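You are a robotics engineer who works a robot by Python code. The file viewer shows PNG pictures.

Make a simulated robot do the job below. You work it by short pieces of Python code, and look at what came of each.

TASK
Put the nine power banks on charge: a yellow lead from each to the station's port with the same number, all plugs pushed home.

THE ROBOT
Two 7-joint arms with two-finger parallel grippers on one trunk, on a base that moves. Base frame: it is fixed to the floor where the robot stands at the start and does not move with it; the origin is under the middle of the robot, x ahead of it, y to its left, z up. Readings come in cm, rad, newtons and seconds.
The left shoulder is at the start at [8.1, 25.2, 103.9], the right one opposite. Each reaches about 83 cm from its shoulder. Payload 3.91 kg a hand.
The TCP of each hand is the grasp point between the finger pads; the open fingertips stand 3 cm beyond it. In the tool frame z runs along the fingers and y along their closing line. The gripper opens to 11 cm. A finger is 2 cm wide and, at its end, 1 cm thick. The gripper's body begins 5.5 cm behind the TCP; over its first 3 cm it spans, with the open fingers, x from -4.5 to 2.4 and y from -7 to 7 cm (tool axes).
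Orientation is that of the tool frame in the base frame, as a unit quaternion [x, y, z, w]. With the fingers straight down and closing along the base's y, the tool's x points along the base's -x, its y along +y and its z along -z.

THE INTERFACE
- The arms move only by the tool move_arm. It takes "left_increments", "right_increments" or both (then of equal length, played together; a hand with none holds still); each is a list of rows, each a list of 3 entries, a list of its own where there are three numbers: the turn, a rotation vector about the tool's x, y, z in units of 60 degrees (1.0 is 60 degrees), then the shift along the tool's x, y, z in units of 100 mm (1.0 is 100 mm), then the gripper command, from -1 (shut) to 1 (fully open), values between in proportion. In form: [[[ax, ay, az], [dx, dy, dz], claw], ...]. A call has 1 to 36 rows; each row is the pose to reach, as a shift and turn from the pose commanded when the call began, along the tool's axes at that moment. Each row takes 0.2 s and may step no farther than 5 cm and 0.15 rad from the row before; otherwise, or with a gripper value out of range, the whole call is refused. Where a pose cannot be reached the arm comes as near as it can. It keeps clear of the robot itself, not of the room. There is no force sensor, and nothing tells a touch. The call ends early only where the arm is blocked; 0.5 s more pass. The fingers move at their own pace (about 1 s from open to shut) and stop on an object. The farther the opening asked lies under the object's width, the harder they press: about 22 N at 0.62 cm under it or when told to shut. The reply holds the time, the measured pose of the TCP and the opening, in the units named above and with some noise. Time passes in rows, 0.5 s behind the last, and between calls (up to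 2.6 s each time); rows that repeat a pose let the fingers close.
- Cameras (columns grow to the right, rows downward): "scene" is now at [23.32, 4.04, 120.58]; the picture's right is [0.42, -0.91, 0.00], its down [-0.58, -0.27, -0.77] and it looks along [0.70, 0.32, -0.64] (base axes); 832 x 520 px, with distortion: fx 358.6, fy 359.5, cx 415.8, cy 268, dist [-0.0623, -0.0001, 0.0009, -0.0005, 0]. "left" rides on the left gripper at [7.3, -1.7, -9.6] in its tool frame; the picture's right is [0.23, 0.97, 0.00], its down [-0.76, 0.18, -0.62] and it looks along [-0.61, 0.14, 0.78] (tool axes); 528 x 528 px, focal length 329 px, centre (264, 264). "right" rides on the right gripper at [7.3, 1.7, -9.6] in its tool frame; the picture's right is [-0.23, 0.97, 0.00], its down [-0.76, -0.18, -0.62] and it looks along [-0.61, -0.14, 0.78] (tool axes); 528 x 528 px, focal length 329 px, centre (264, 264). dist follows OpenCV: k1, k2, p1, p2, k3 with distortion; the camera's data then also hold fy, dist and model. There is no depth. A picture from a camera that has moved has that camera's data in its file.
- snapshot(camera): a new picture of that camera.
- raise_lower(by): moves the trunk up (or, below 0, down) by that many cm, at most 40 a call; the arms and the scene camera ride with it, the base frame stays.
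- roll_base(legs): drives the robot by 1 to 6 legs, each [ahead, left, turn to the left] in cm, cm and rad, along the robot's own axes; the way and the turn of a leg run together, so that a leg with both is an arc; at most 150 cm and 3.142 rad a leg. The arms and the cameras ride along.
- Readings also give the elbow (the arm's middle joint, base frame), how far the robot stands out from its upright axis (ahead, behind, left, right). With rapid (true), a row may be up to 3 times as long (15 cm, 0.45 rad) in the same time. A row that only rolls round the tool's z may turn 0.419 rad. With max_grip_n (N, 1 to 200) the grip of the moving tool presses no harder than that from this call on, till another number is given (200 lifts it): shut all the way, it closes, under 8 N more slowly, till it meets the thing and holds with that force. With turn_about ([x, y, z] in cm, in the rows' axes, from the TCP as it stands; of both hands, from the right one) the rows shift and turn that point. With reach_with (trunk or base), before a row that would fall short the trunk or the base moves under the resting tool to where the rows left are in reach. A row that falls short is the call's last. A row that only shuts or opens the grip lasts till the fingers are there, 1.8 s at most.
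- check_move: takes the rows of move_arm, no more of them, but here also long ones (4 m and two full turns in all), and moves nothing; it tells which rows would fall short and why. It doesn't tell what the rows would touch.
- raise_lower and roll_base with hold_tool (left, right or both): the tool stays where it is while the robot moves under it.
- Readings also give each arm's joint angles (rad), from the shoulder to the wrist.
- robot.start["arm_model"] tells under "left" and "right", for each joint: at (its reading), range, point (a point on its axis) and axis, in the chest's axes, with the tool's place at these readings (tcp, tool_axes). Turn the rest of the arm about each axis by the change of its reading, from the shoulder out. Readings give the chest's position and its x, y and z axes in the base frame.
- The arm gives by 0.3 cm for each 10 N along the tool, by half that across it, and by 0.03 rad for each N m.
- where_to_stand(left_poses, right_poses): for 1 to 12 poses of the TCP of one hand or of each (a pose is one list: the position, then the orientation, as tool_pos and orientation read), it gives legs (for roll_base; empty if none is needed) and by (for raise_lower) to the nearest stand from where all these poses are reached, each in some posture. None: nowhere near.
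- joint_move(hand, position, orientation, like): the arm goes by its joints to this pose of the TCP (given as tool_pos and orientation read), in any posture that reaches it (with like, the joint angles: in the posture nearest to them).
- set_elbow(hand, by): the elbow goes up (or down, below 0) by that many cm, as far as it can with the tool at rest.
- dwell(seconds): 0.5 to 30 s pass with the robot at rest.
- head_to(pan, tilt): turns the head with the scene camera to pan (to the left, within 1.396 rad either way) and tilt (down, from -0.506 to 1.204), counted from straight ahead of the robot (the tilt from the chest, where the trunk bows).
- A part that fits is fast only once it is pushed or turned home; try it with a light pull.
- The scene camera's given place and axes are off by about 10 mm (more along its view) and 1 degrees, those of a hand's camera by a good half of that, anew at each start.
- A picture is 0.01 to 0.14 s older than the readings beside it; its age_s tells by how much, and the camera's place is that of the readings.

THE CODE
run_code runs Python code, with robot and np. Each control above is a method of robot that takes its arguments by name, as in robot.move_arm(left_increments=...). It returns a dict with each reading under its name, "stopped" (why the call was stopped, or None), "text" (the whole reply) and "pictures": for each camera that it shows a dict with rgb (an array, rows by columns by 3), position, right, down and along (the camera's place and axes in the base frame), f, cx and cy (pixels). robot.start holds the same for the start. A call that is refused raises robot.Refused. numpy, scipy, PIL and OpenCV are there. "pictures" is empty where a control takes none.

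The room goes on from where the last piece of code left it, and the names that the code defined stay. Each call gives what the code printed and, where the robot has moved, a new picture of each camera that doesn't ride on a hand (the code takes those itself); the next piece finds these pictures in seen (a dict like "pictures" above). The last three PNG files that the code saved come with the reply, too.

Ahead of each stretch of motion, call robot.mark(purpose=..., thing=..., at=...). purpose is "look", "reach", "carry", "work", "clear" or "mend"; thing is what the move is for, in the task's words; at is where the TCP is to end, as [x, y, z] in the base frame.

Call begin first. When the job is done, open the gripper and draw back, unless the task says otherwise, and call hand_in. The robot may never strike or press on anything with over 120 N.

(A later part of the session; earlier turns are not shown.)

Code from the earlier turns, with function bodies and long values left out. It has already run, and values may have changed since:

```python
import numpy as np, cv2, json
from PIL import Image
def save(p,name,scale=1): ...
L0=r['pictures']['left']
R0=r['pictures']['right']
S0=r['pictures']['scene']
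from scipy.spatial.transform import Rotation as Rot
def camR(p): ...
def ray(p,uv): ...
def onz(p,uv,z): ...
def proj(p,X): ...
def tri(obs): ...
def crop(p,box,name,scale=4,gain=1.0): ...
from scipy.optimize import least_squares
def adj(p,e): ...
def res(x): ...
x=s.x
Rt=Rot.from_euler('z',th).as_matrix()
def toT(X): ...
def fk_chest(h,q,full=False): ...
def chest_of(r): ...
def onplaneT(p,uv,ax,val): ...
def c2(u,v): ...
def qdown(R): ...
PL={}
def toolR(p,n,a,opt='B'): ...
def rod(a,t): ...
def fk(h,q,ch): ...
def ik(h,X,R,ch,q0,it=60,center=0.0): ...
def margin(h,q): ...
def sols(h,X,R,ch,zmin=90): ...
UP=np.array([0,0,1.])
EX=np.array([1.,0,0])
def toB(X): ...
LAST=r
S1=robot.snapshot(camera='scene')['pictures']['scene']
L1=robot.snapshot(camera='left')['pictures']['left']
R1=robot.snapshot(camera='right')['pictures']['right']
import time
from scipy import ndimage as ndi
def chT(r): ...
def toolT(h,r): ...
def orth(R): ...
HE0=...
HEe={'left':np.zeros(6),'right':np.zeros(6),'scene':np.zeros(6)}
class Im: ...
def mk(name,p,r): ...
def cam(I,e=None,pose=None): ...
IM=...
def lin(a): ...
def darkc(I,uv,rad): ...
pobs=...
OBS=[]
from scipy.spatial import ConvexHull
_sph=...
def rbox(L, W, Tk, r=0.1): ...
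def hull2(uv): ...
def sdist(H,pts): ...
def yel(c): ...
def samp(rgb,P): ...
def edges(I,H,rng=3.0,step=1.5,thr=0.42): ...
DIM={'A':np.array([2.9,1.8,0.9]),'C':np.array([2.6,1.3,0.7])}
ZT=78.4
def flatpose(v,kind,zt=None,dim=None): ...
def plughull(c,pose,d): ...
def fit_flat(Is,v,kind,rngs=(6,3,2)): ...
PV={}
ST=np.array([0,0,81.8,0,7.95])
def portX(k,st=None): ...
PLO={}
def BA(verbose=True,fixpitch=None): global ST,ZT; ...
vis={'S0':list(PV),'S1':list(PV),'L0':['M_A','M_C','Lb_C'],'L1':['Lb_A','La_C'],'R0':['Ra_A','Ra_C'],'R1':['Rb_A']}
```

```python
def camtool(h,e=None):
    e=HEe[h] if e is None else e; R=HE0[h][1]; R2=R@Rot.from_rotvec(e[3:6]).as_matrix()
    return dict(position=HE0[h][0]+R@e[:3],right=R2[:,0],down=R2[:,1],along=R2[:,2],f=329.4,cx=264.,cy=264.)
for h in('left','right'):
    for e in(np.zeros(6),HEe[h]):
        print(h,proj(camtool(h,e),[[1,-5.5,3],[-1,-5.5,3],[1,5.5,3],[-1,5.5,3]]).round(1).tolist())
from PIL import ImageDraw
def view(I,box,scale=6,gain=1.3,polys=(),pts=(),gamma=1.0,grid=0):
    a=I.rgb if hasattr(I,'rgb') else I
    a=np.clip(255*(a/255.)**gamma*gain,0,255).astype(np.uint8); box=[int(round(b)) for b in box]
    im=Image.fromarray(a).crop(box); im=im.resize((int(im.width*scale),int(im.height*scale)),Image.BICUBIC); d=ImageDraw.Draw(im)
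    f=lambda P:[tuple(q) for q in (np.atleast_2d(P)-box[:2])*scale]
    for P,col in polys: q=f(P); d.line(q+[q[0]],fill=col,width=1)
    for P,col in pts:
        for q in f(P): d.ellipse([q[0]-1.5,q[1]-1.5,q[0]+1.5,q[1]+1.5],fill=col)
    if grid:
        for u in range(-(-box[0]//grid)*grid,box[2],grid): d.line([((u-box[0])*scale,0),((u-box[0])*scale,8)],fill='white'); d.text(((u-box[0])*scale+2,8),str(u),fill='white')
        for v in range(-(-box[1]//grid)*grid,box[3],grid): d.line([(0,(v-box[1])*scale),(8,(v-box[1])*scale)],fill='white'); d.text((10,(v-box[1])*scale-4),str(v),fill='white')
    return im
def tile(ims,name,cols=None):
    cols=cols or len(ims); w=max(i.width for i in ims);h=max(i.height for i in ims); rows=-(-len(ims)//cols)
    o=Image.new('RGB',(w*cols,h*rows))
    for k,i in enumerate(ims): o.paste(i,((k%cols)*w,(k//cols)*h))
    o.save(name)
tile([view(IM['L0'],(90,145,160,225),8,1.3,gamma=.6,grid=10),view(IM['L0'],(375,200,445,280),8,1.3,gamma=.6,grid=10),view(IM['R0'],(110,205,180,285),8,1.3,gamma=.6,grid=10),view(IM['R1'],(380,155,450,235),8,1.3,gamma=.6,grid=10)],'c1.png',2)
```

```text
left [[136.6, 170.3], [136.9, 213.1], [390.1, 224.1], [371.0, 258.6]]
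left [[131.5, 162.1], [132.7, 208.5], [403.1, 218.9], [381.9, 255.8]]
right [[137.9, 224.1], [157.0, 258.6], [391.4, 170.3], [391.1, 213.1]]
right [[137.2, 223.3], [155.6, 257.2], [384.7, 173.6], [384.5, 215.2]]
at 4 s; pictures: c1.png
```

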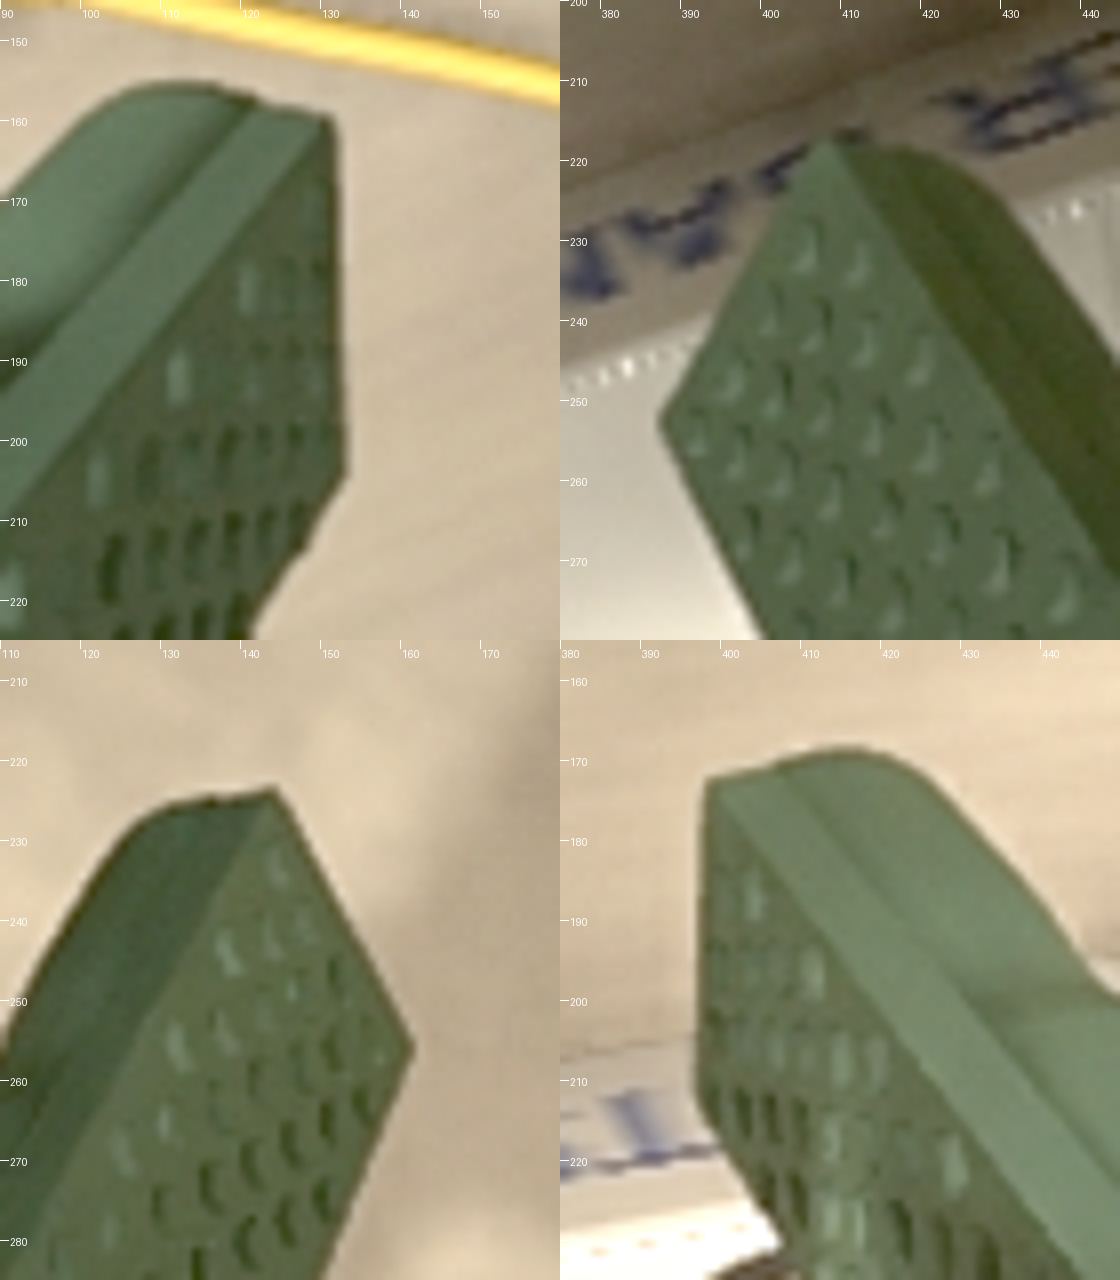

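```python
FOBS=[('left',(1,-1),11.0,(131.7,159.5)),('left',(-1,-1),11.0,(133.7,205)),('left',(1,1),11.0,(408,217)),('left',(-1,1),11.0,(387,253)),
('right',(1,-1),11.0,(144.5,222.8)),('right',(-1,-1),11.0,(162,256)),('right',(1,1),11.0,(398,172)),('right',(-1,1),11.0,(396.8,213))]
FG=np.array([1.,3.,0.])
_sg=np.repeat(np.array([[a,b,c] for a in(-1,1) for b in(-1,1) for c in(-1,1)]),len(_sph),0); _sp=np.tile(_sph,(8,1))
def rbox(L,W,Tk,r=0.1,idx=slice(None)): return _sg[idx]*(np.array([L,W,Tk])/2-r+r*_sp[idx])-[L/2,0,0]
def assoc(c,pose,d,E):
    uv=proj(c,pose[0]+rbox(*d)@pose[1].T); v=ConvexHull(uv).vertices; H=uv[v]; D=np.roll(H,-1,0)-H; l=np.linalg.norm(D,axis=1)+1e-12; N=np.c_[D[:,1],-D[:,0]]/l[:,None]
    j=((E[:,None]-H[None])*N[None]).sum(2).argmax(1); w=np.clip(((E-H[j])*D[j]).sum(1)/l[j]**2,0,1)
    return v[j],np.roll(v,-1)[j],w[:,None],N[j]
def eres(c,pose,d,E,A):
    X=rbox(*d,idx=A[0])*(1-A[2])+rbox(*d,idx=A[1])*A[2]
    return ((E-proj(c,pose[0]+X@pose[1].T))*A[3]).sum(1)
BK={}  # bank ports: slot -> xyz
def BA(verbose=True,fixpitch=None):
    global ST,ZT,FG
    ims=sorted({o[0] for o in OBS}|{k[0] for k in PLO}); pk=sorted({k[1] for k in PLO}); lm=sorted({o[1] for o in OBS if o[1][0]!='p'})
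    b1=36; b2=b1+6*len(ims); b3=b2+3*len(pk)
    x0=np.r_[HEe['scene'],HEe['left'],HEe['right'],ST,ZT,DIM['A'],DIM['C'],np.zeros(3),FG,np.zeros(6*len(ims)),np.concatenate([PV[k] for k in pk]),np.concatenate([BK[k] for k in lm]) if lm else []]
    def unpack(x):
        he={'scene':x[:6],'left':x[6:12],'right':x[12:18]}; C={}
        for i,n in enumerate(ims):
            I=IM[n]; c=cam(I,he[I.cam]+x[b1+6*i:b1+6+6*i])
            if n in('S0','L0','R0'):
                R=rod(UP,x[32]); o=np.array([-73,18,0]); c['position']=o+R@(c['position']-o)+[x[30],x[31],0]
                for a in('right','down','along'): c[a]=R@c[a]
            C[n]=c
        return he,C
    C0=unpack(x0)[1]; AS={}
    for (n,k),E in PLO.items():
        pose=flatpose(PV[k],k[-1]); d=DIM[k[-1]]; sh=E.mean(0)-plughull(C0[n],pose,d).mean(0)
        AS[(n,k)]=assoc(C0[n],pose,d,E)
    def f(x):
        he,C=unpack(x); st=x[18:23]; zt=x[23]; dim={'A':x[24:27],'C':x[27:30]}; r=[]
        for n,l,uv,sg in OBS: r.append((proj(C[n],portX(int(l[1:]),st) if l[0]=='p' else x[b3+3*lm.index(l):][:3])-uv)/sg)
        for (n,k),E in PLO.items():
            j=pk.index(k); r.append(eres(C[n],flatpose(x[b2+3*j:b2+3*j+3],k[-1],zt,dim),dim[k[-1]],E,AS[(n,k)])/(0.35*np.sqrt(len(E)/8)))
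        ct={h:camtool(h,he[h]) for h in('left','right')}
        for h,s_,w,uv in FOBS: r.append((proj(ct[h],[s_[0]*x[33],s_[1]*(w/2+x[35]),x[34]])-uv)/.5)
        r+=[x[0:6]/[.7,.7,1,.012,.012,.012],x[6:12]/[.35,.35,.6,.007,.007,.007],x[12:18]/[.35,.35,.6,.007,.007,.007],x[30:33]/[.15,.15,.002],(x[23:30]-x0[23:30])/2,(x[33:36]-[1,3,0])/[.05,.04,.03]]
        for i,n in enumerate(ims): r.append(x[b1+6*i:b1+6+6*i]/([.1,.1,.1,.0015,.0015,.0015] if IM[n].cam=='scene' else [.05,.05,.05,.0012,.0012,.0012]))
        if fixpitch: r.append([(st[4]-fixpitch)/.002])
        return np.concatenate(r)
    s=least_squares(f,x0,loss='soft_l1',f_scale=1.5,max_nfev=12,x_scale='jac'); x=s.x
    sd=np.sqrt(np.diag(np.linalg.inv(s.jac.T@s.jac)))
    HEe['scene'],HEe['left'],HEe['right']=x[:6].copy(),x[6:12].copy(),x[12:18].copy(); ST=x[18:23].copy(); ZT=x[23]; DIM['A']=x[24:27].copy();DIM['C']=x[27:30].copy(); FG=x[33:36].copy()
    for j,k in enumerate(pk): PV[k]=x[b2+3*j:b2+3*j+3].copy()
    for j,k in enumerate(lm): BK[k]=x[b3+3*j:b3+3*j+3].copy()
    if verbose: print('cost',s.cost,len(s.fun),'\nHE',x[:18].reshape(3,6),'\nsd',sd[:18].reshape(3,6),'\nST,ZT',x[18:24],sd[18:24],'\ndim',x[24:30],sd[24:30],'base',x[30:33],'FG',FG)
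    global PERT; PERT={n:x[b1+6*i:b1+6+6*i] for i,n in enumerate(ims)}
    return unpack(x)[1]
t=time.time();C=BA(False);C=BA();print(time.time()-t)
for h,s_,w,uv in FOBS: print(h,proj(camtool(h),[s_[0]*FG[0],s_[1]*(w/2+FG[2]),FG[1]])-uv,end='; ')
ims=[]
for n,k in [('L0','M_A'),('L0','M_C'),('L1','Lb_A'),('L1','La_C'),('S1','M_A'),('S1','M_C')]:
    H=plughull(C[n],flatpose(PV[k],k[-1]),DIM[k[-1]]); c=H.mean(0); s_=36 if n[0]=='L' else 24
    ims.append(view(IM[n],(c[0]-s_,c[1]-s_,c[0]+s_,c[1]+s_),216/s_,polys=[(H,'red')],pts=[(PLO[(n,k)],'blue')]))
tile(ims,'c1.png',3)
```

```text
cost 192.04740525266698 1406 
HE [[ 0.462 -0.234 -0.912 -0.003  0.006 -0.001]
 [-0.258  0.004  1.197 -0.01  -0.004  0.006]
 [-0.215 -0.053 -0.006 -0.006 -0.002 -0.009]] 
sd [[0.116 0.149 0.129 0.003 0.002 0.001]
 [0.033 0.047 0.091 0.003 0.002 0.001]
 [0.057 0.063 0.097 0.004 0.003 0.001]] 
ST,ZT [ 0.85  -0.478 81.15  -0.004  8.016 77.789] [0.082 0.051 0.115 0.002 0.019 0.117] 
dim [2.756 1.668 0.762 2.528 1.25  0.722] [0.017 0.013 0.023 0.017 0.013 0.025] base [-0.028 -0.034 -0.   ] FG [ 0.956  2.999 -0.021]
24.92621660232544
left [ 0.331 -0.134]; left [-0.42  -0.012]; left [0.051 0.007]; left [-0.     0.233]; right [0.037 0.143]; right [0.086 0.03 ]; right [-0.094 -0.057]; right [-0.102 -0.144];
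at 4 s; pictures: c1.png
```

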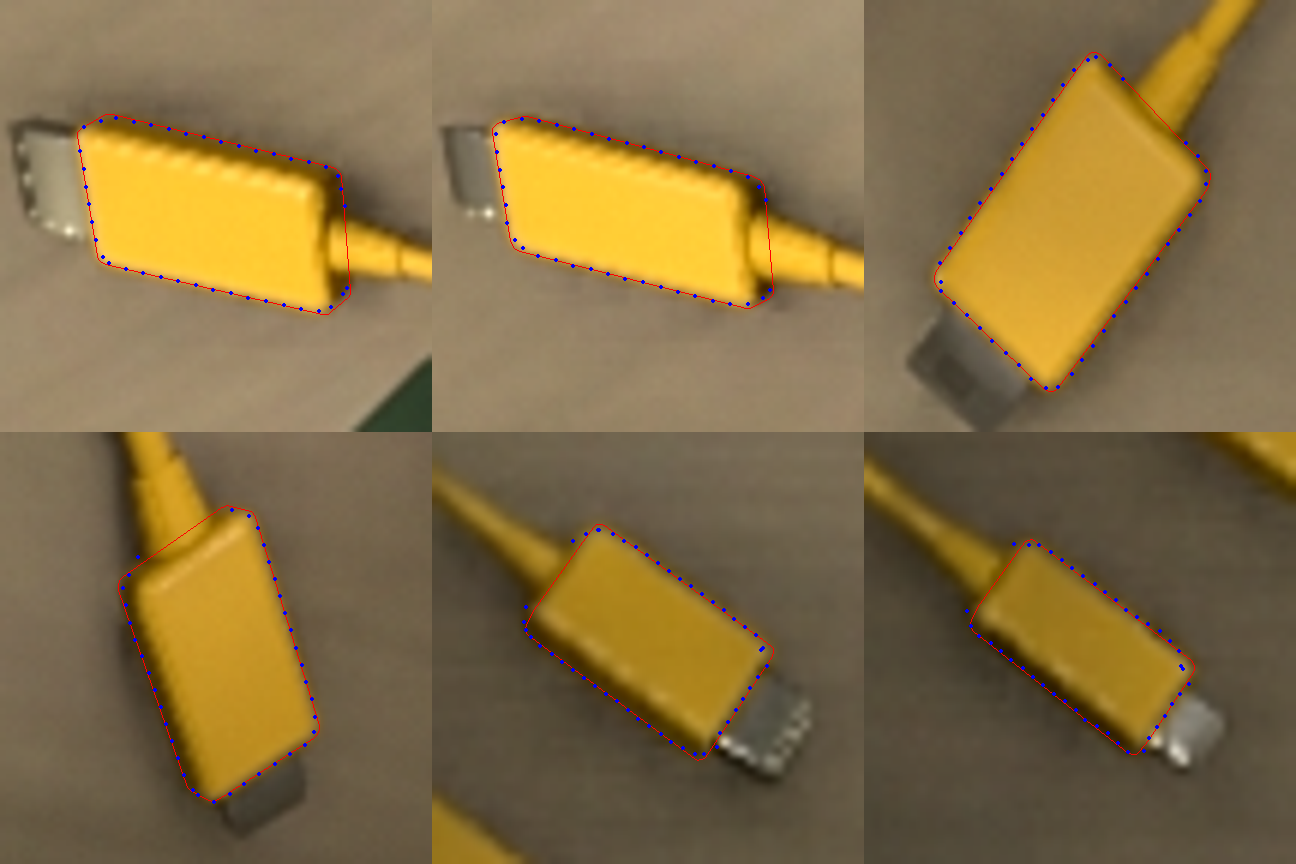

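```python
from scipy.interpolate import PchipInterpolator,CubicSpline
from scipy.spatial.transform import RotationSpline
CMD={h:list(toolT(h,LAST)) for h in('left','right')}; GW={'left':11.,'right':11.}
def path(h,wps,v=4.0,w=0.135,hold=0,ease=True,start=None):
    # wps: list of (pos,R,width or None)
    X0,R0_=(CMD[h] if start is None else start[:2]); g0=GW[h] if start is None else start[2]
    P=[X0];Rs=[R0_];G=[g0]
    for X,R,g in wps: P.append(np.asarray(X,float));Rs.append(Rs[-1] if R is None else R);G.append(G[-1] if g is None else g)
    P=np.array(P);RR=Rot.from_matrix(np.array(Rs)); da=(RR[:-1].inv()*RR[1:]).magnitude()
    d=np.maximum(np.hypot(np.linalg.norm(np.diff(P,axis=0),axis=1)/v,da/w),1e-3); t=np.r_[0,np.cumsum(d)]
    fp=PchipInterpolator(t,P); fg=PchipInterpolator(t,G)
    tt=np.linspace(0,t[-1],600)
    if len(P)>2:
        # rotation: slerp per leg, smoothed
        from scipy.spatial.transform import Slerp
        Q=Slerp(t,RR)(tt).as_quat()
        for i in range(1,len(Q)):
            if Q[i]@Q[i-1]<0: Q[i]=-Q[i]
        sg=min(600*0.7/t[-1],40); n=int(4*sg)+1; Qp=np.vstack([2*Q[0]-Q[n:0:-1],Q,2*Q[-1]-Q[-2:-n-2:-1]]); Q=ndi.gaussian_filter1d(Qp,sg,axis=0)[n:-n]; RT=Rot.from_quat(Q)
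    else:
        rv=(RR[0].inv()*RR[1]).as_rotvec(); RT=RR[0]*Rot.from_rotvec(np.outer(tt/t[-1],rv))
    PP=fp(tt); ds=np.maximum(np.linalg.norm(np.diff(PP,axis=0),axis=1)/v,(RT[:-1].inv()*RT[1:]).magnitude()/w)+1e-7; s=np.r_[0,np.cumsum(ds)]
    n=max(1,int(np.ceil(s[-1]+(1.6 if ease and s[-1]>1.5 else 0))))
    k=np.arange(n)+.5; wt=np.minimum(1,np.minimum((k+.3)/2,(n-k+.1)/2.2)) if ease else np.ones(n)
    while (wt/wt.sum()*s[-1]).max()>1.05: n+=1; k=np.arange(n)+.5; wt=np.minimum(1,np.minimum((k+.3)/2,(n-k+.1)/2.2))
    u=np.interp(np.cumsum(wt)/wt.sum()*s[-1],s,tt); u[-1]=t[-1]
    from scipy.spatial.transform import Slerp
    Ru=Slerp(tt,RT)(np.clip(u,0,tt[-1])).as_matrix(); out=[(fp(a),Ru[i],float(fg(a))) for i,a in enumerate(u)]; out[-1]=(P[-1],Rs[-1],G[-1])
    return out+[out[-1]]*hold
def torows(h,poses):
    X0,R0_=CMD[h]
    return [[(Rot.from_matrix(R0_.T@R).as_rotvec()/(np.pi/3)).tolist(),(R0_.T@(X-X0)/10).tolist(),float(np.clip(g/5.5-1,-1,1))] for X,R,g in poses]
LOG=[]
def run(pl_,**kw):
    global LAST
    n=max(len(p) for p in pl_.values()); pl_={h:p+[p[-1]]*(n-len(p)) for h,p in pl_.items()}
    for a in range(0,n,36):
        seg={h:p[a:a+36] for h,p in pl_.items()}
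        r=robot.move_arm(**{h+'_increments':torows(h,p) for h,p in seg.items()},**kw); LAST=r
        for h,p in seg.items(): CMD[h]=[p[-1][0].copy(),p[-1][1].copy()]; GW[h]=p[-1][2]
        LOG.append((r,{h:(CMD[h][0].copy(),CMD[h][1].copy()) for h in CMD}))
        if r['stopped']: print('STOPPED',r['stopped']); break
    for h in pl_: stat(h)
    return r
def stat(h):
    T,R=toolT(h,LAST); Tr=toT(LAST[h+'_tool_pos'])
    print(h,'t',LAST['time_s'],'fk',T.round(2),'fk-cmd',(T-CMD[h][0]).round(2),'read-cmd',(Tr-CMD[h][0]).round(2),'rot',Rot.from_matrix(R@CMD[h][1].T).as_rotvec().round(3),'w',LAST[h+'_width'],'q',np.round(LAST[h+'_joint angles'],2),'el',toT(LAST[h+'_elbow']).round(0))
def chk(h,poses):
    st=max(1,-(-len(poses)//36)); ps=poses[::-1][::st][::-1]
    return robot.check_move(**{h+'_increments':torows(h,ps)})['text']
def simq(h,poses,q=None,ch=None):
    q=LAST[h+'_joint angles'] if q is None else q; ch=ch or chT(LAST); out=[]
    for X,R,g in poses:
        q,e,pts=ik(h,X,R,ch,q,center=.15); out.append((q,e,pts))
    return out
def snap(h,name=None):
    I=mk(h,robot.snapshot(camera=h)['pictures'][h],LAST)
    if name: IM[name]=I
    return I
ANG=50.; BACK={'A':2.05,'C':1.9}
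def grasp_pose(v,kind,clear=0.05,a=None):
    a=ANG if a is None else a
    p=np.array([np.cos(v[2]),np.sin(v[2]),0]); R=toolR(p,UP,a)
    c1=np.array([v[0],v[1],ZT+clear])-BACK[kind]*p
    return c1-R@np.array([1,0,3.]),R
def mark(purpose,thing,X): robot.mark(purpose=purpose,thing=thing,at=[round(float(a),1) for a in toB(X)])
Xg,Rg=grasp_pose(PV['M_A'],'A'); Xp=Xg+np.array([0,0,3.])-1.5*Rg[:,2]
print(Xg,Xp,CMD['right'][0])
ps=path('right',[((CMD['right'][0]+Xp)/2+[0,0,2],(Rot.from_matrix(CMD['right'][1])*Rot.from_rotvec(.6*Rot.from_matrix(CMD['right'][1].T@Rg).as_rotvec())).as_matrix(),4.5),(Xp,Rg,3.2)])
print(len(ps)); print(chk('right',ps))
for (q,e,pts),p_ in list(zip(simq('right',ps),ps))[::3]: print(q.round(2),round(e,3),pts[3].round(0),pts[5].round(0),p_[0].round(1))
```

```text
[-20.972 -10.891  80.78 ] [-20.346 -10.158  84.929] [-11.576 -17.251  91.858]
19
every row is in reach
[ 2.3   0.7  -1.53  1.92 -1.44  1.67 -1.86] 0.0 [-25. -45. 108.] [-12. -17. 111.] [-11.7 -17.1  91.9]
[ 2.46  0.61 -1.73  1.95 -1.41  1.64 -1.42] 0.0 [-24. -42. 112.] [-13. -13. 110.] [-12.7 -16.3  91.7]
[ 2.52  0.5  -1.83  1.93 -1.37  1.69 -0.97] 0.0 [-23. -39. 114.] [-14. -10. 109.] [-14.  -15.3  91.3]
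[ 2.56  0.37 -1.91  1.88 -1.27  1.73 -0.56] 0.0 [-22. -35. 115.] [-14.  -6. 108.] [-15.4 -14.1  90.7]
[ 2.56  0.27 -1.98  1.81 -1.14  1.76 -0.17] 0.0 [-21. -32. 116.] [-14.  -3. 106.] [-17.  -12.8  89.5]
[ 2.5   0.19 -2.02  1.74 -1.03  1.76  0.23] 0.0 [-20. -29. 114.] [-13.  -2. 102.] [-19.  -11.3  87. ]
[ 2.43  0.17 -2.03  1.7  -0.98  1.75  0.51] 0.0 [-20. -28. 112.] [-12.  -1.  99.] [-20.3 -10.2  84.9]
at 4 s; pictures: scene
```

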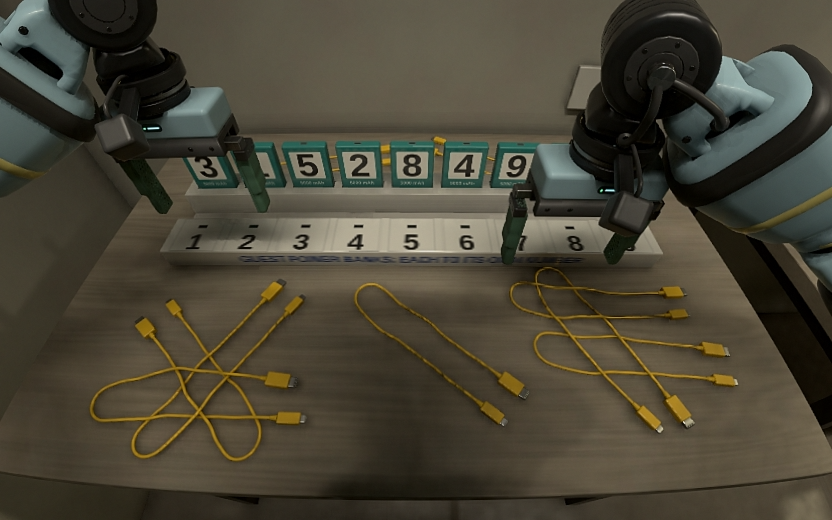

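```python
mark('reach','middle yellow lead, large plug',Xg)
r=run({'right':ps})
I=snap('right','Rg1'); S=snap('scene')
v,Es,e=fit_flat([I],PV['M_A'],'A',(8,4,2)); print(PV['M_A'],v,e)
H=plughull(cam(I),flatpose(PV['M_A'],'A'),DIM['A']); c=H.mean(0)
tile([view(I,(0,0,528,400),1.6,1.2),view(I,(c[0]-50,c[1]-40,c[0]+50,c[1]+40),8,1.2,polys=[(H,'red')],pts=[(Es[0],'blue')],grid=10)],'c1.png')
```

```text
right t 8.1 fk [-20.34 -10.13  84.93] fk-cmd [0.   0.02 0.  ] read-cmd [-0.05 -0.04  0.04] rot [-0.001 -0.003  0.001] w 3.31 q [ 2.48  0.15 -2.07  1.7  -0.95  1.72  0.48] el [-20. -28. 113.]
[-23.057 -13.335  -2.277] [-23.694 -13.74   -2.256] 0.7336938863880574
at 8 s; pictures: scene, c1.png
```

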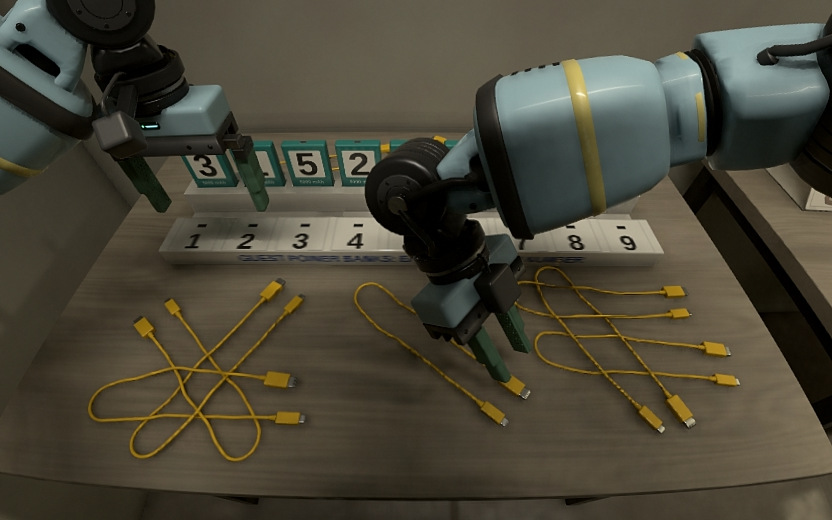

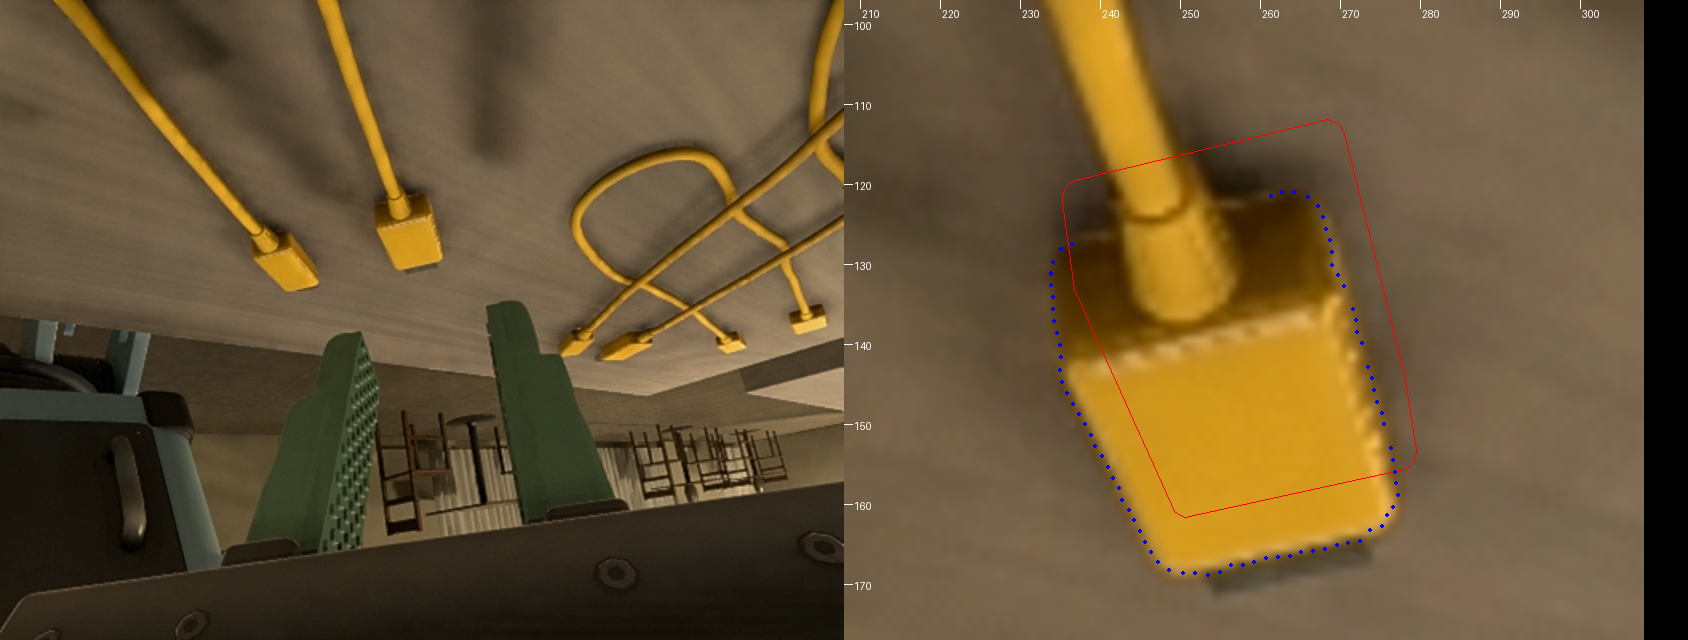

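```python
IM['S2']=S
for k in['M_A','M_C','Ra_C','Rc_A','Rc_C']:
    v,Es,e=fit_flat([I],PV[k],k[-1],(8,5,3,2)); print(k,PV[k],v,round(e,2),len(Es[0])); PLO[('Rg1',k)]=Es[0][::2]
for k in ['La_A','La_C','Lb_A','Lb_C','Lc_A','Lc_C','M_C','Ra_A','Ra_C','Rb_A','Rb_C','Rc_A','Rc_C']:
    v,Es,e=fit_flat([S],PV[k],k[-1],(3,2)); PLO[('S2',k)]=Es[0]
def addports(n,ks,sg=.25):
    I=IM[n];c=cam(I)
    for k in ks:
        uv=proj(c,portX(k)); g=ndi.uniform_filter(I.rgb.astype(float).mean(2),3); u,v=int(uv[0]),int(uv[1]); R_=3 if I.cam=='scene' else 6
        w=g[v-R_:v+R_+1,u-R_:u+R_+1]; j=np.unravel_index(w.argmin(),w.shape); u0=np.array([u-R_+j[1],v-R_+j[0]])
        q,a=darkc(I,u0,7 if I.cam=='scene' else int(1.1*329/np.linalg.norm(portX(k)-c['position']))+5); OBS.append((n,'p%d'%k,q,sg)); print(n,k,q.round(1),(q-uv).round(1),round(a))
addports('S2',[1,2,3,4,8,9])
print(proj(camtool('right'),[[FG[0],-1.65,3],[-FG[0],-1.65,3],[FG[0],1.65,3],[-FG[0],1.65,3]]))
C=BA(False);C=BA(); print({k:v.round(3) for k,v in PERT.items()}); print(PV['M_A'])
tile([view(I,(200,195,260,265),8,1.3,gamma=.7,grid=10),view(I,(290,175,350,245),8,1.3,gamma=.7,grid=10)],'c1.png')
```

```text
M_A [-23.057 -13.335  -2.277] [-23.69  -13.741  -2.255] 0.74 80
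M_C [-26.259 -10.583  -2.275] [-26.846 -10.861  -2.268] 0.54 70
Ra_C [-27.473 -28.332  -2.541] [-28.133 -28.964  -2.509] 0.48 38
Rc_A [-18.466 -41.233  -1.739] [-19.164 -42.038  -1.787] 0.16 21
Rc_C [-22.583 -40.492  -1.718] [-23.245 -41.225  -1.755] 0.43 23
S2 1 [202.3 225.8] [-0.   0.1] 23
S2 2 [252.8 225.6] [-0.5  0.2] 24
S2 3 [305.2 225.4] [-0.3  0. ] 23
S2 4 [358.3 225.4] [-0.3  0.1] 23
S2 8 [567.1 221.5] [-3.5 -5.4] 68
S2 9 [621.1 227.6] [-0.2  0. ] 21
[[226.638 206.405]
 [238.563 241.943]
 [302.713 191.091]
 [309.036 228.974]]
cost 324.52568401244827 2064 
HE [[ 0.446 -0.297 -1.124 -0.003  0.006 -0.   ]
 [-0.264  0.043  0.942 -0.01  -0.004  0.006]
 [-0.227 -0.01  -0.29  -0.006 -0.001 -0.009]] 
sd [[0.091 0.124 0.098 0.002 0.002 0.001]
 [0.033 0.042 0.055 0.002 0.002 0.001]
 [0.035 0.04  0.055 0.002 0.002 0.001]] 
ST,ZT [ 0.673 -0.468 81.424 -0.004  8.    78.066] [0.052 0.044 0.069 0.001 0.016 0.064] 
dim [2.743 1.658 0.785 2.533 1.252 0.7  ] [0.015 0.009 0.015 0.014 0.009 0.015] base [-0.031 -0.062 -0.   ] FG [0.973 2.992 0.08 ]
{'L0': array([-0.008, -0.007,  0.002,  0.   , -0.   , -0.   ]), 'L1': array([-0.005, -0.021,  0.01 ,  0.   ,  0.   ,  0.   ]), 'R0': array([-0.006,  0.009,  0.002, -0.   , -0.   ,  0.   ]), 'R1': array([ 0.021, -0.002, -0.037,  0.   , -0.   ,  0.   ]), 'Rg1': array([ 0.019, -0.013, -0.023,  0.   ,  0.   , -0.   ]), 'S0': array([-0.038, -0.02 , -0.008,  0.   , -0.   ,  0.   ]), 'S1': array([ 0.013,  0.02 ,  0.003,  0.   ,  0.   , -0.   ]), 'S2': array([ 0.034, -0.006, -0.004, -0.   , -0.   ,  0.   ])}
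[-23.198 -13.287  -2.268]
at 8 s; pictures: c1.png
```

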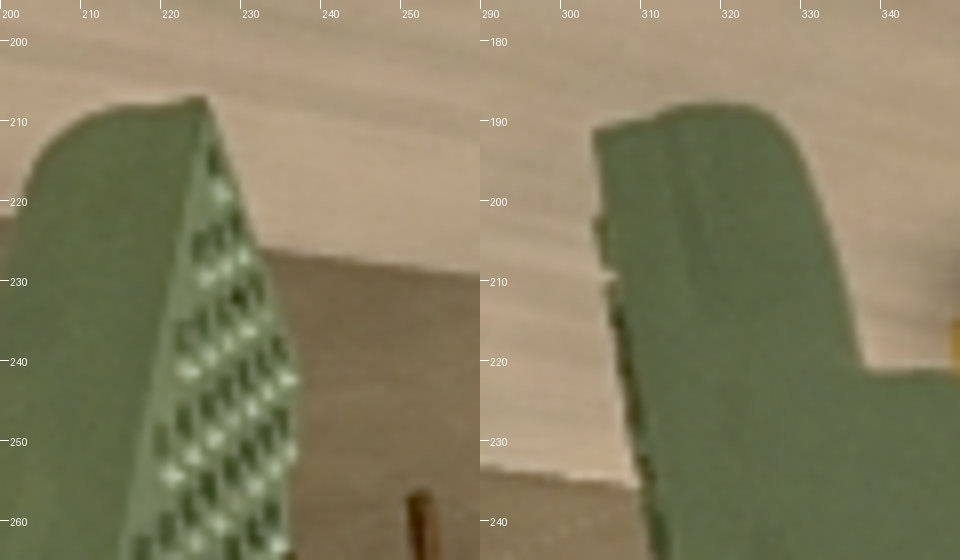

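```python
OBS[:]=[o for o in OBS if not(o[0]=='S2' and o[1]=='p8')]
FOBS+=[('right',(1,-1),3.31,(225.6,206.8)),('right',(1,1),3.31,(304,191.2)),('right',(-1,-1),3.31,(237,241))]
C=BA(fixpitch=8.0)
v,Es,e=fit_flat([I],PV['M_A'],'A',(3,2)); print(PV['M_A'],v,e)
Xg,Rg=grasp_pose(PV['M_A'],'A',0.06)
ps=path('right',[(Xg+[0,0,1.0]-.3*Rg[:,2],Rg,None),(Xg,Rg,None)],v=1.8)
print(len(ps))
r=run({'right':ps+[(Xg,Rg,0.)]})
I=snap('right','Rg2'); print(r['text'])
H=plughull(cam(I),flatpose(PV['M_A'],'A'),DIM['A']); c=H.mean(0)
tile([view(I,(0,0,528,400),1.6,1.2),view(I,(c[0]-50,c[1]-40,c[0]+50,c[1]+40),8,1.2,polys=[(H,'red')],grid=10)],'c1.png')
```

```text
cost 275.5752369047674 2069 
HE [[ 0.438 -0.315 -1.118 -0.003  0.006 -0.001]
 [-0.266  0.048  0.942 -0.01  -0.004  0.006]
 [-0.234 -0.009 -0.293 -0.006 -0.    -0.01 ]] 
sd [[0.091 0.123 0.076 0.002 0.001 0.001]
 [0.032 0.041 0.046 0.002 0.002 0.001]
 [0.03  0.039 0.048 0.002 0.002 0.001]] 
ST,ZT [ 0.674 -0.464 81.427 -0.004  8.    78.074] [0.041 0.042 0.056 0.001 0.002 0.054] 
dim [2.739 1.655 0.791 2.532 1.249 0.705] [0.014 0.009 0.015 0.013 0.009 0.015] base [-0.026 -0.064 -0.   ] FG [0.968 2.992 0.081]
[-23.188 -13.278  -2.267] [-23.236 -13.3    -2.263] 0.49062527964411123
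4
right t 9.8 fk [-21.2  -10.81  81.07] fk-cmd [-0.07  0.01 -0.  ] read-cmd [-0.07 -0.12  0.03] rot [ 0.001 -0.004  0.001] w 1.61 q [ 2.41  0.15 -2.11  1.73 -1.01  1.65  0.5 ] el [-19. -28. 110.]
time_s: 9.8
left_tool_pos: [48.84, 46.03, 94.51]
left_orientation: [-0.335, 0.942, 0.0, 0.0]
left_width: 11.0
left_joint angles: [1.997, 0.681, -1.037, 1.695, 1.489, -2.011, 0.96]
left_elbow: [21.43, 50.57, 100.51]
right_tool_pos: [58.35, 10.3, 81.11]
right_orientation: [0.669, 0.661, -0.243, 0.24]
right_width: 1.61
right_joint angles: [2.412, 0.152, -2.11, 1.731, -1.014, 1.653, 0.501]
right_elbow: [70.21, -1.6, 110.36]
right joints allow a turn about the tool's z of: [2.793, -3.665]
trunk travel left (down, up): [-30.0, 21.4]
robot x, y, heading: [21.32, -6.05, 0.68]
stands out: [59.1, 31.6, 52.1, 34.2]
chest position: [26.36, -1.84, 104.76]
chest axes: [[0.6451, 0.5247, -0.5555], [-0.631, 0.7758, 0.0], [0.431, 0.3505, 0.8315]]
head pan, tilt: [-0.002, 0.901]
at 10 s; pictures: scene, c1.png
```

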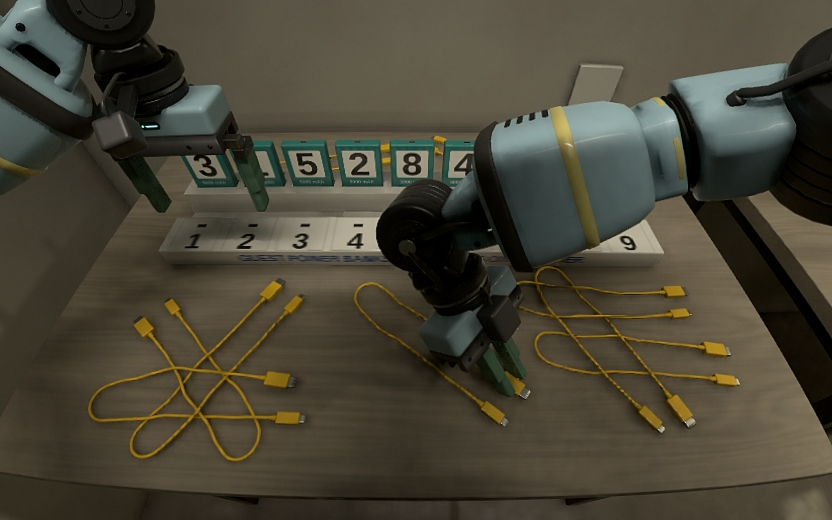

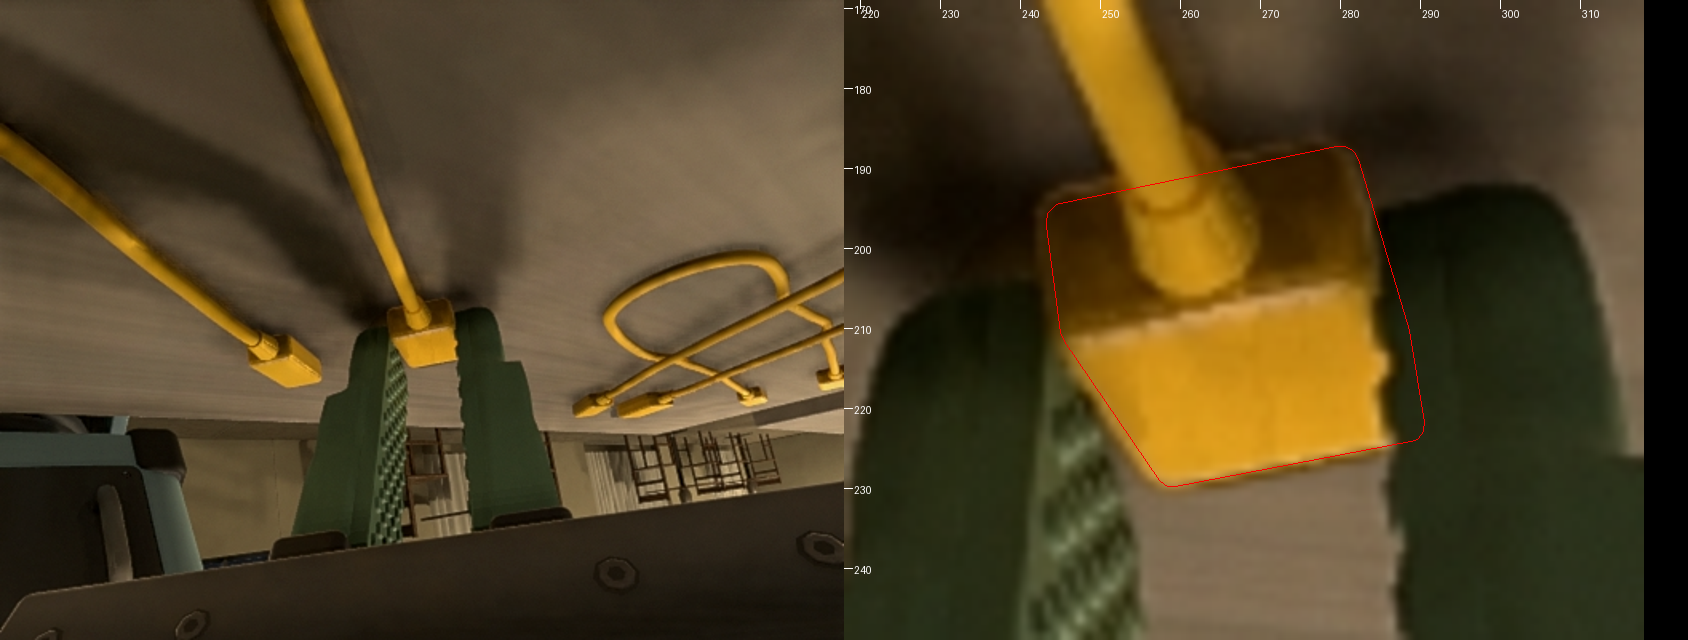

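```python
TIP={'A':1.1,'C':0.7}
def inhand_R(a): # plug axes (p,w,n) in the tool frame
    a=np.radians(a); p=np.array([-np.sin(a),0,np.cos(a)]); n=np.array([-np.cos(a),0,-np.sin(a)]); return np.stack([p,np.cross(n,p),n],1)
def ih_pose(u):  # u = (p offset, n offset, angle deg, y) of the front face centre in nominal plug axes
    R0_=inhand_R(ANG); return R0_@np.array([u[0],u[3],u[1]]),inhand_R(u[2])
def ih_prior(I,v,kind):
    X,R=flatpose(v,kind); x=inhand_R(ANG).T@(I.R.T@(X-I.T)); p=I.R.T@R[:,0]
    return np.array([x[0],x[2],np.degrees(np.arctan2(-p[0],p[2])),0.])
def inner_edge(I,c,pose,d,rng=3):
    # edge between rear face and top face, seen as a brightness step
    r=0.1*(1-np.sqrt(.5)); ys=np.linspace(-d[1]/2+.2,d[1]/2-.2,14); X=np.c_[np.full(14,-d[0]+r),ys,np.full(14,d[2]/2-r)]
    P=proj(c,pose[0]+X@pose[1].T); e=P[-1]-P[0]; N=np.array([-e[1],e[0]])/np.linalg.norm(e); t=np.arange(-rng,rng+.01,.25)
    g=samp(I.rgb,P[:,None]+N*t[:,None])[...,0]; dg=np.abs(np.diff(ndi.gaussian_filter1d(g,2,axis=1),axis=1)); j=dg.argmax(1)
    ok=(dg.max(1)>2)&(j>0)&(j<dg.shape[1]-1)
    return X[ok],(P+N*(t[j]+.125)[:,None])[ok],N
def ih_fit(I,kind,u0,sig=(.15,.06,2.,.04),rngs=(5,3,2),inner=False):
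    c=camtool(I.cam); d=DIM[kind]; u=np.array(u0,float); w=I.w
    for rg in rngs:
        pose=ih_pose(u); E=edges(I,plughull(c,pose,d),rg,1.0); A=assoc(c,pose,d,E)
        X=rbox(*d,idx=A[0])*(1-A[2])+rbox(*d,idx=A[1])*A[2]; Xt=pose[0]+X@pose[1].T
        # drop points whose line of sight passes a finger
        ok=np.ones(len(E),bool)
        for s in np.linspace(0.01,.5,50):
            Y=Xt+s*(c['position']-Xt); ok&=~((np.abs(Y[:,0])<1.05)&(Y[:,2]<3.05)&(np.abs(Y[:,1])>w/2-.03)&(Y[:,1]*c['position'][1]>0))
        E=E[ok];A=[a[ok] for a in A]; sc=0.3*np.sqrt(max(len(E),8)/8)
        f=lambda x: np.r_[eres(c,ih_pose(x),d,E,A)/sc,(x-u0)/sig]
        s=least_squares(f,u,loss='soft_l1',f_scale=.4,x_scale=[1,1,20,1]); u=s.x
    return u,E,np.median(np.abs(s.fun[:-4]))*sc
def tip_of(u,kind): X,R=ih_pose(u); return X+TIP[kind]*R[:,0]
U0=ih_prior(I,PV['M_A'],'A'); U,E,e=ih_fit(I,'A',U0); print(U0,U,e,len(E),tip_of(U0,'A'),tip_of(U,'A'))
def ins_pose(u,Xf,yaw=0.):
    # tool pose that stands the plug upright with its front face centre at Xf
    Xp,Rp=ih_pose(u); n=rod(UP,yaw)@(-EX); Rw=np.stack([-UP,np.cross(n,-UP),n],1); R=Rw@Rp.T
    return np.asarray(Xf)-R@Xp,R
def between(Ra,Rb,f): return Ra@Rot.from_rotvec(f*Rot.from_matrix(Ra.T@Rb).as_rotvec()).as_matrix()
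Xh,Rh=ins_pose(U,portX(6)+[0.15,0,2.9],ST[3])
ps=path('right',[(Xg+[0,0,3.],Rg,None),((Xg+Xh)/2+[-1,0,6],between(Rg,Rh,.6),None),(Xh,Rh,None)],v=3.5,w=.12)
print(len(ps),chk('right',ps))
for (q,e,pts),p_ in list(zip(simq('right',ps),ps))[::3]: print(q.round(2),round(e,3),pts[3].round(0),pts[5].round(0),p_[0].round(1))
```

```text
[ 3.179 -2.595 50.157  0.   ] [ 2.895 -2.465 51.737  0.025] 0.3483226945040772 58 [-1.612  0.     4.736] [-1.496  0.025  4.43 ]
18 every row is in reach
[ 2.39  0.19 -2.04  1.74 -1.04  1.72  0.53] 0.0 [-19. -29. 110.] [-13.  -2.  97.] [-21.1 -10.8  82.4]
[ 2.46  0.32 -1.89  1.89 -1.13  1.67  0.74] 0.0 [-21. -33. 112.] [-15.  -4. 104.] [-20.1 -10.7  87.1]
[ 2.46  0.42 -1.77  1.98 -1.34  1.61  0.95] 0.0 [-22. -36. 112.] [-17.  -6. 108.] [-17.1 -10.2  89.2]
[ 2.42  0.49 -1.7   2.04 -1.62  1.55  1.15] 0.0 [-22. -38. 111.] [-18.  -8. 108.] [-13.3  -9.7  90.1]
[ 2.35  0.52 -1.7   2.09 -1.97  1.49  1.37] 0.0 [-22. -39. 109.] [-19.  -9. 106.] [-9.1 -9.2 89.7]
[ 2.29  0.5  -1.79  2.05 -2.36  1.42  1.63] 0.0 [-22. -39. 107.] [-17.  -9. 101.] [-3.7 -8.6 88. ]
at 10 s; pictures: scene
```

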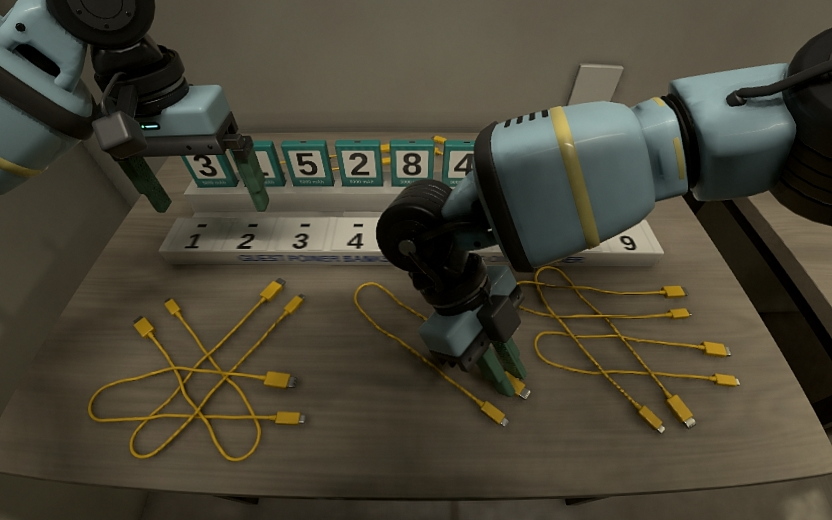

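```python
def fit_dims(keys,kind):
    ks=sorted({k for n,k in keys}); d0=DIM[kind]
    AS={(n,k):assoc(C[n],flatpose(PV[k],kind),d0,PLO[(n,k)]) for n,k in keys}
    def f(x):
        r=[]
        for n,k in keys:
            j=ks.index(k);E=PLO[(n,k)]; r.append((eres(C[n],flatpose(x[5+3*j:8+3*j],kind,None,{kind:x[:3]}),x[:3],E,AS[(n,k)])-x[3 if n[0]=='S' else 4])/(.3*np.sqrt(len(E)/8)))
        return np.concatenate(r)
    s=least_squares(f,np.r_[d0,0,0,np.concatenate([PV[k] for k in ks])],loss='soft_l1'); print(kind,s.x[:5],np.sqrt(np.diag(np.linalg.inv(s.jac.T@s.jac)))[:5]); return s.x
for kind in'AC': fit_dims([k for k in PLO if k[1][-1]==kind],kind)
H=plughull(camtool('right'),ih_pose(U),DIM['A']);H0=plughull(camtool('right'),ih_pose(U0),DIM['A'])
tile([view(I,(230,175,300,240),12,1.3,gamma=.7,polys=[(H,'red'),(H0,'cyan')],pts=[(E,'blue')],grid=10)],'c1.png')
```

```text
A [ 2.747  1.665  0.8   -0.036 -0.105] [0.02  0.019 0.014 0.08  0.146]
C [ 2.538  1.253  0.704 -0.011 -0.018] [0.02  0.018 0.013 0.078 0.153]
at 10 s; pictures: c1.png
```

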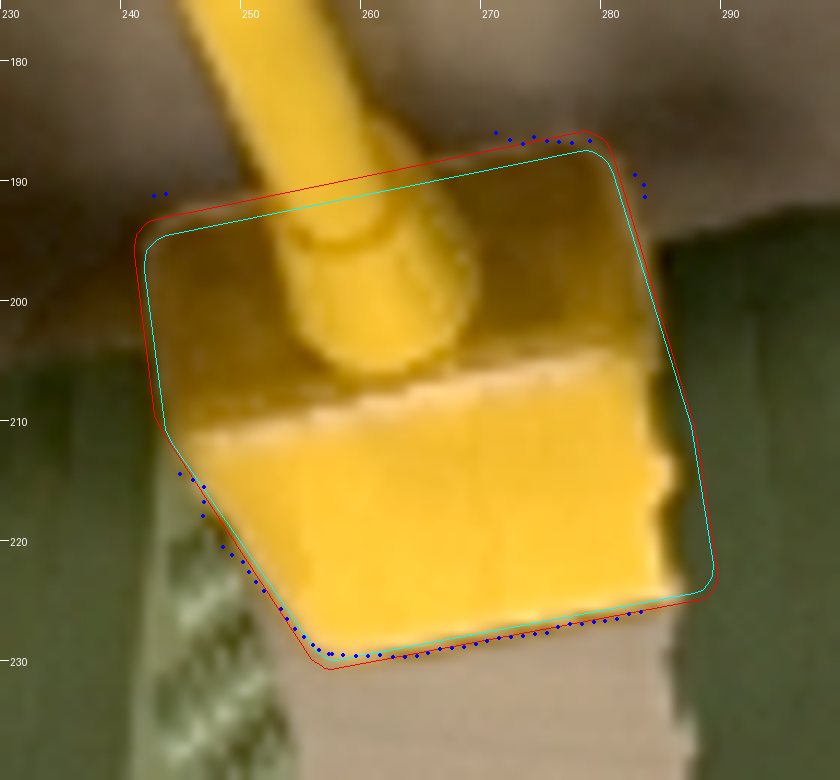

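```python
U=U0.copy(); Ipick=I
Xh,Rh=ins_pose(U,portX(6)+[0.15,0,2.9],ST[3])
ps=path('right',[(Xg+[0,0,3.],Rg,None),((Xg+Xh)/2+[-1,0,6],between(Rg,Rh,.6),None),(Xh,Rh,None)],v=3.5,w=.12)
mark('carry','large plug of lead 6 to station port 6',ins_pose(U,portX(6),ST[3])[0])
r=run({'right':ps})
I=snap('right','Rh1')
H0=plughull(camtool('right'),ih_pose(U),DIM['A'])
def rect(X,a,b,yaw=0): return X+np.array([[-b,-a,0],[-b,a,0],[b,a,0],[b,-a,0]])/2@rod(UP,yaw).T
tile([view(I,(0,0,528,400),1.6,1.0),view(I,(220,175,320,255),8,1.0,polys=[(H0,'cyan'),(proj(cam(I),rect(portX(6),1.3,.55)),'red')],grid=10)],'c1.png')
```

```text
right t 13.7 fk [-1.67 -8.4  87.6 ] fk-cmd [0.14 0.05 0.1 ] read-cmd [0.08 0.08 0.08] rot [ 0.001 -0.003  0.   ] w 1.61 q [ 2.49  0.39 -2.08  2.   -2.38  1.23  1.9 ] el [-21. -36. 113.]
at 14 s; pictures: scene, c1.png
```

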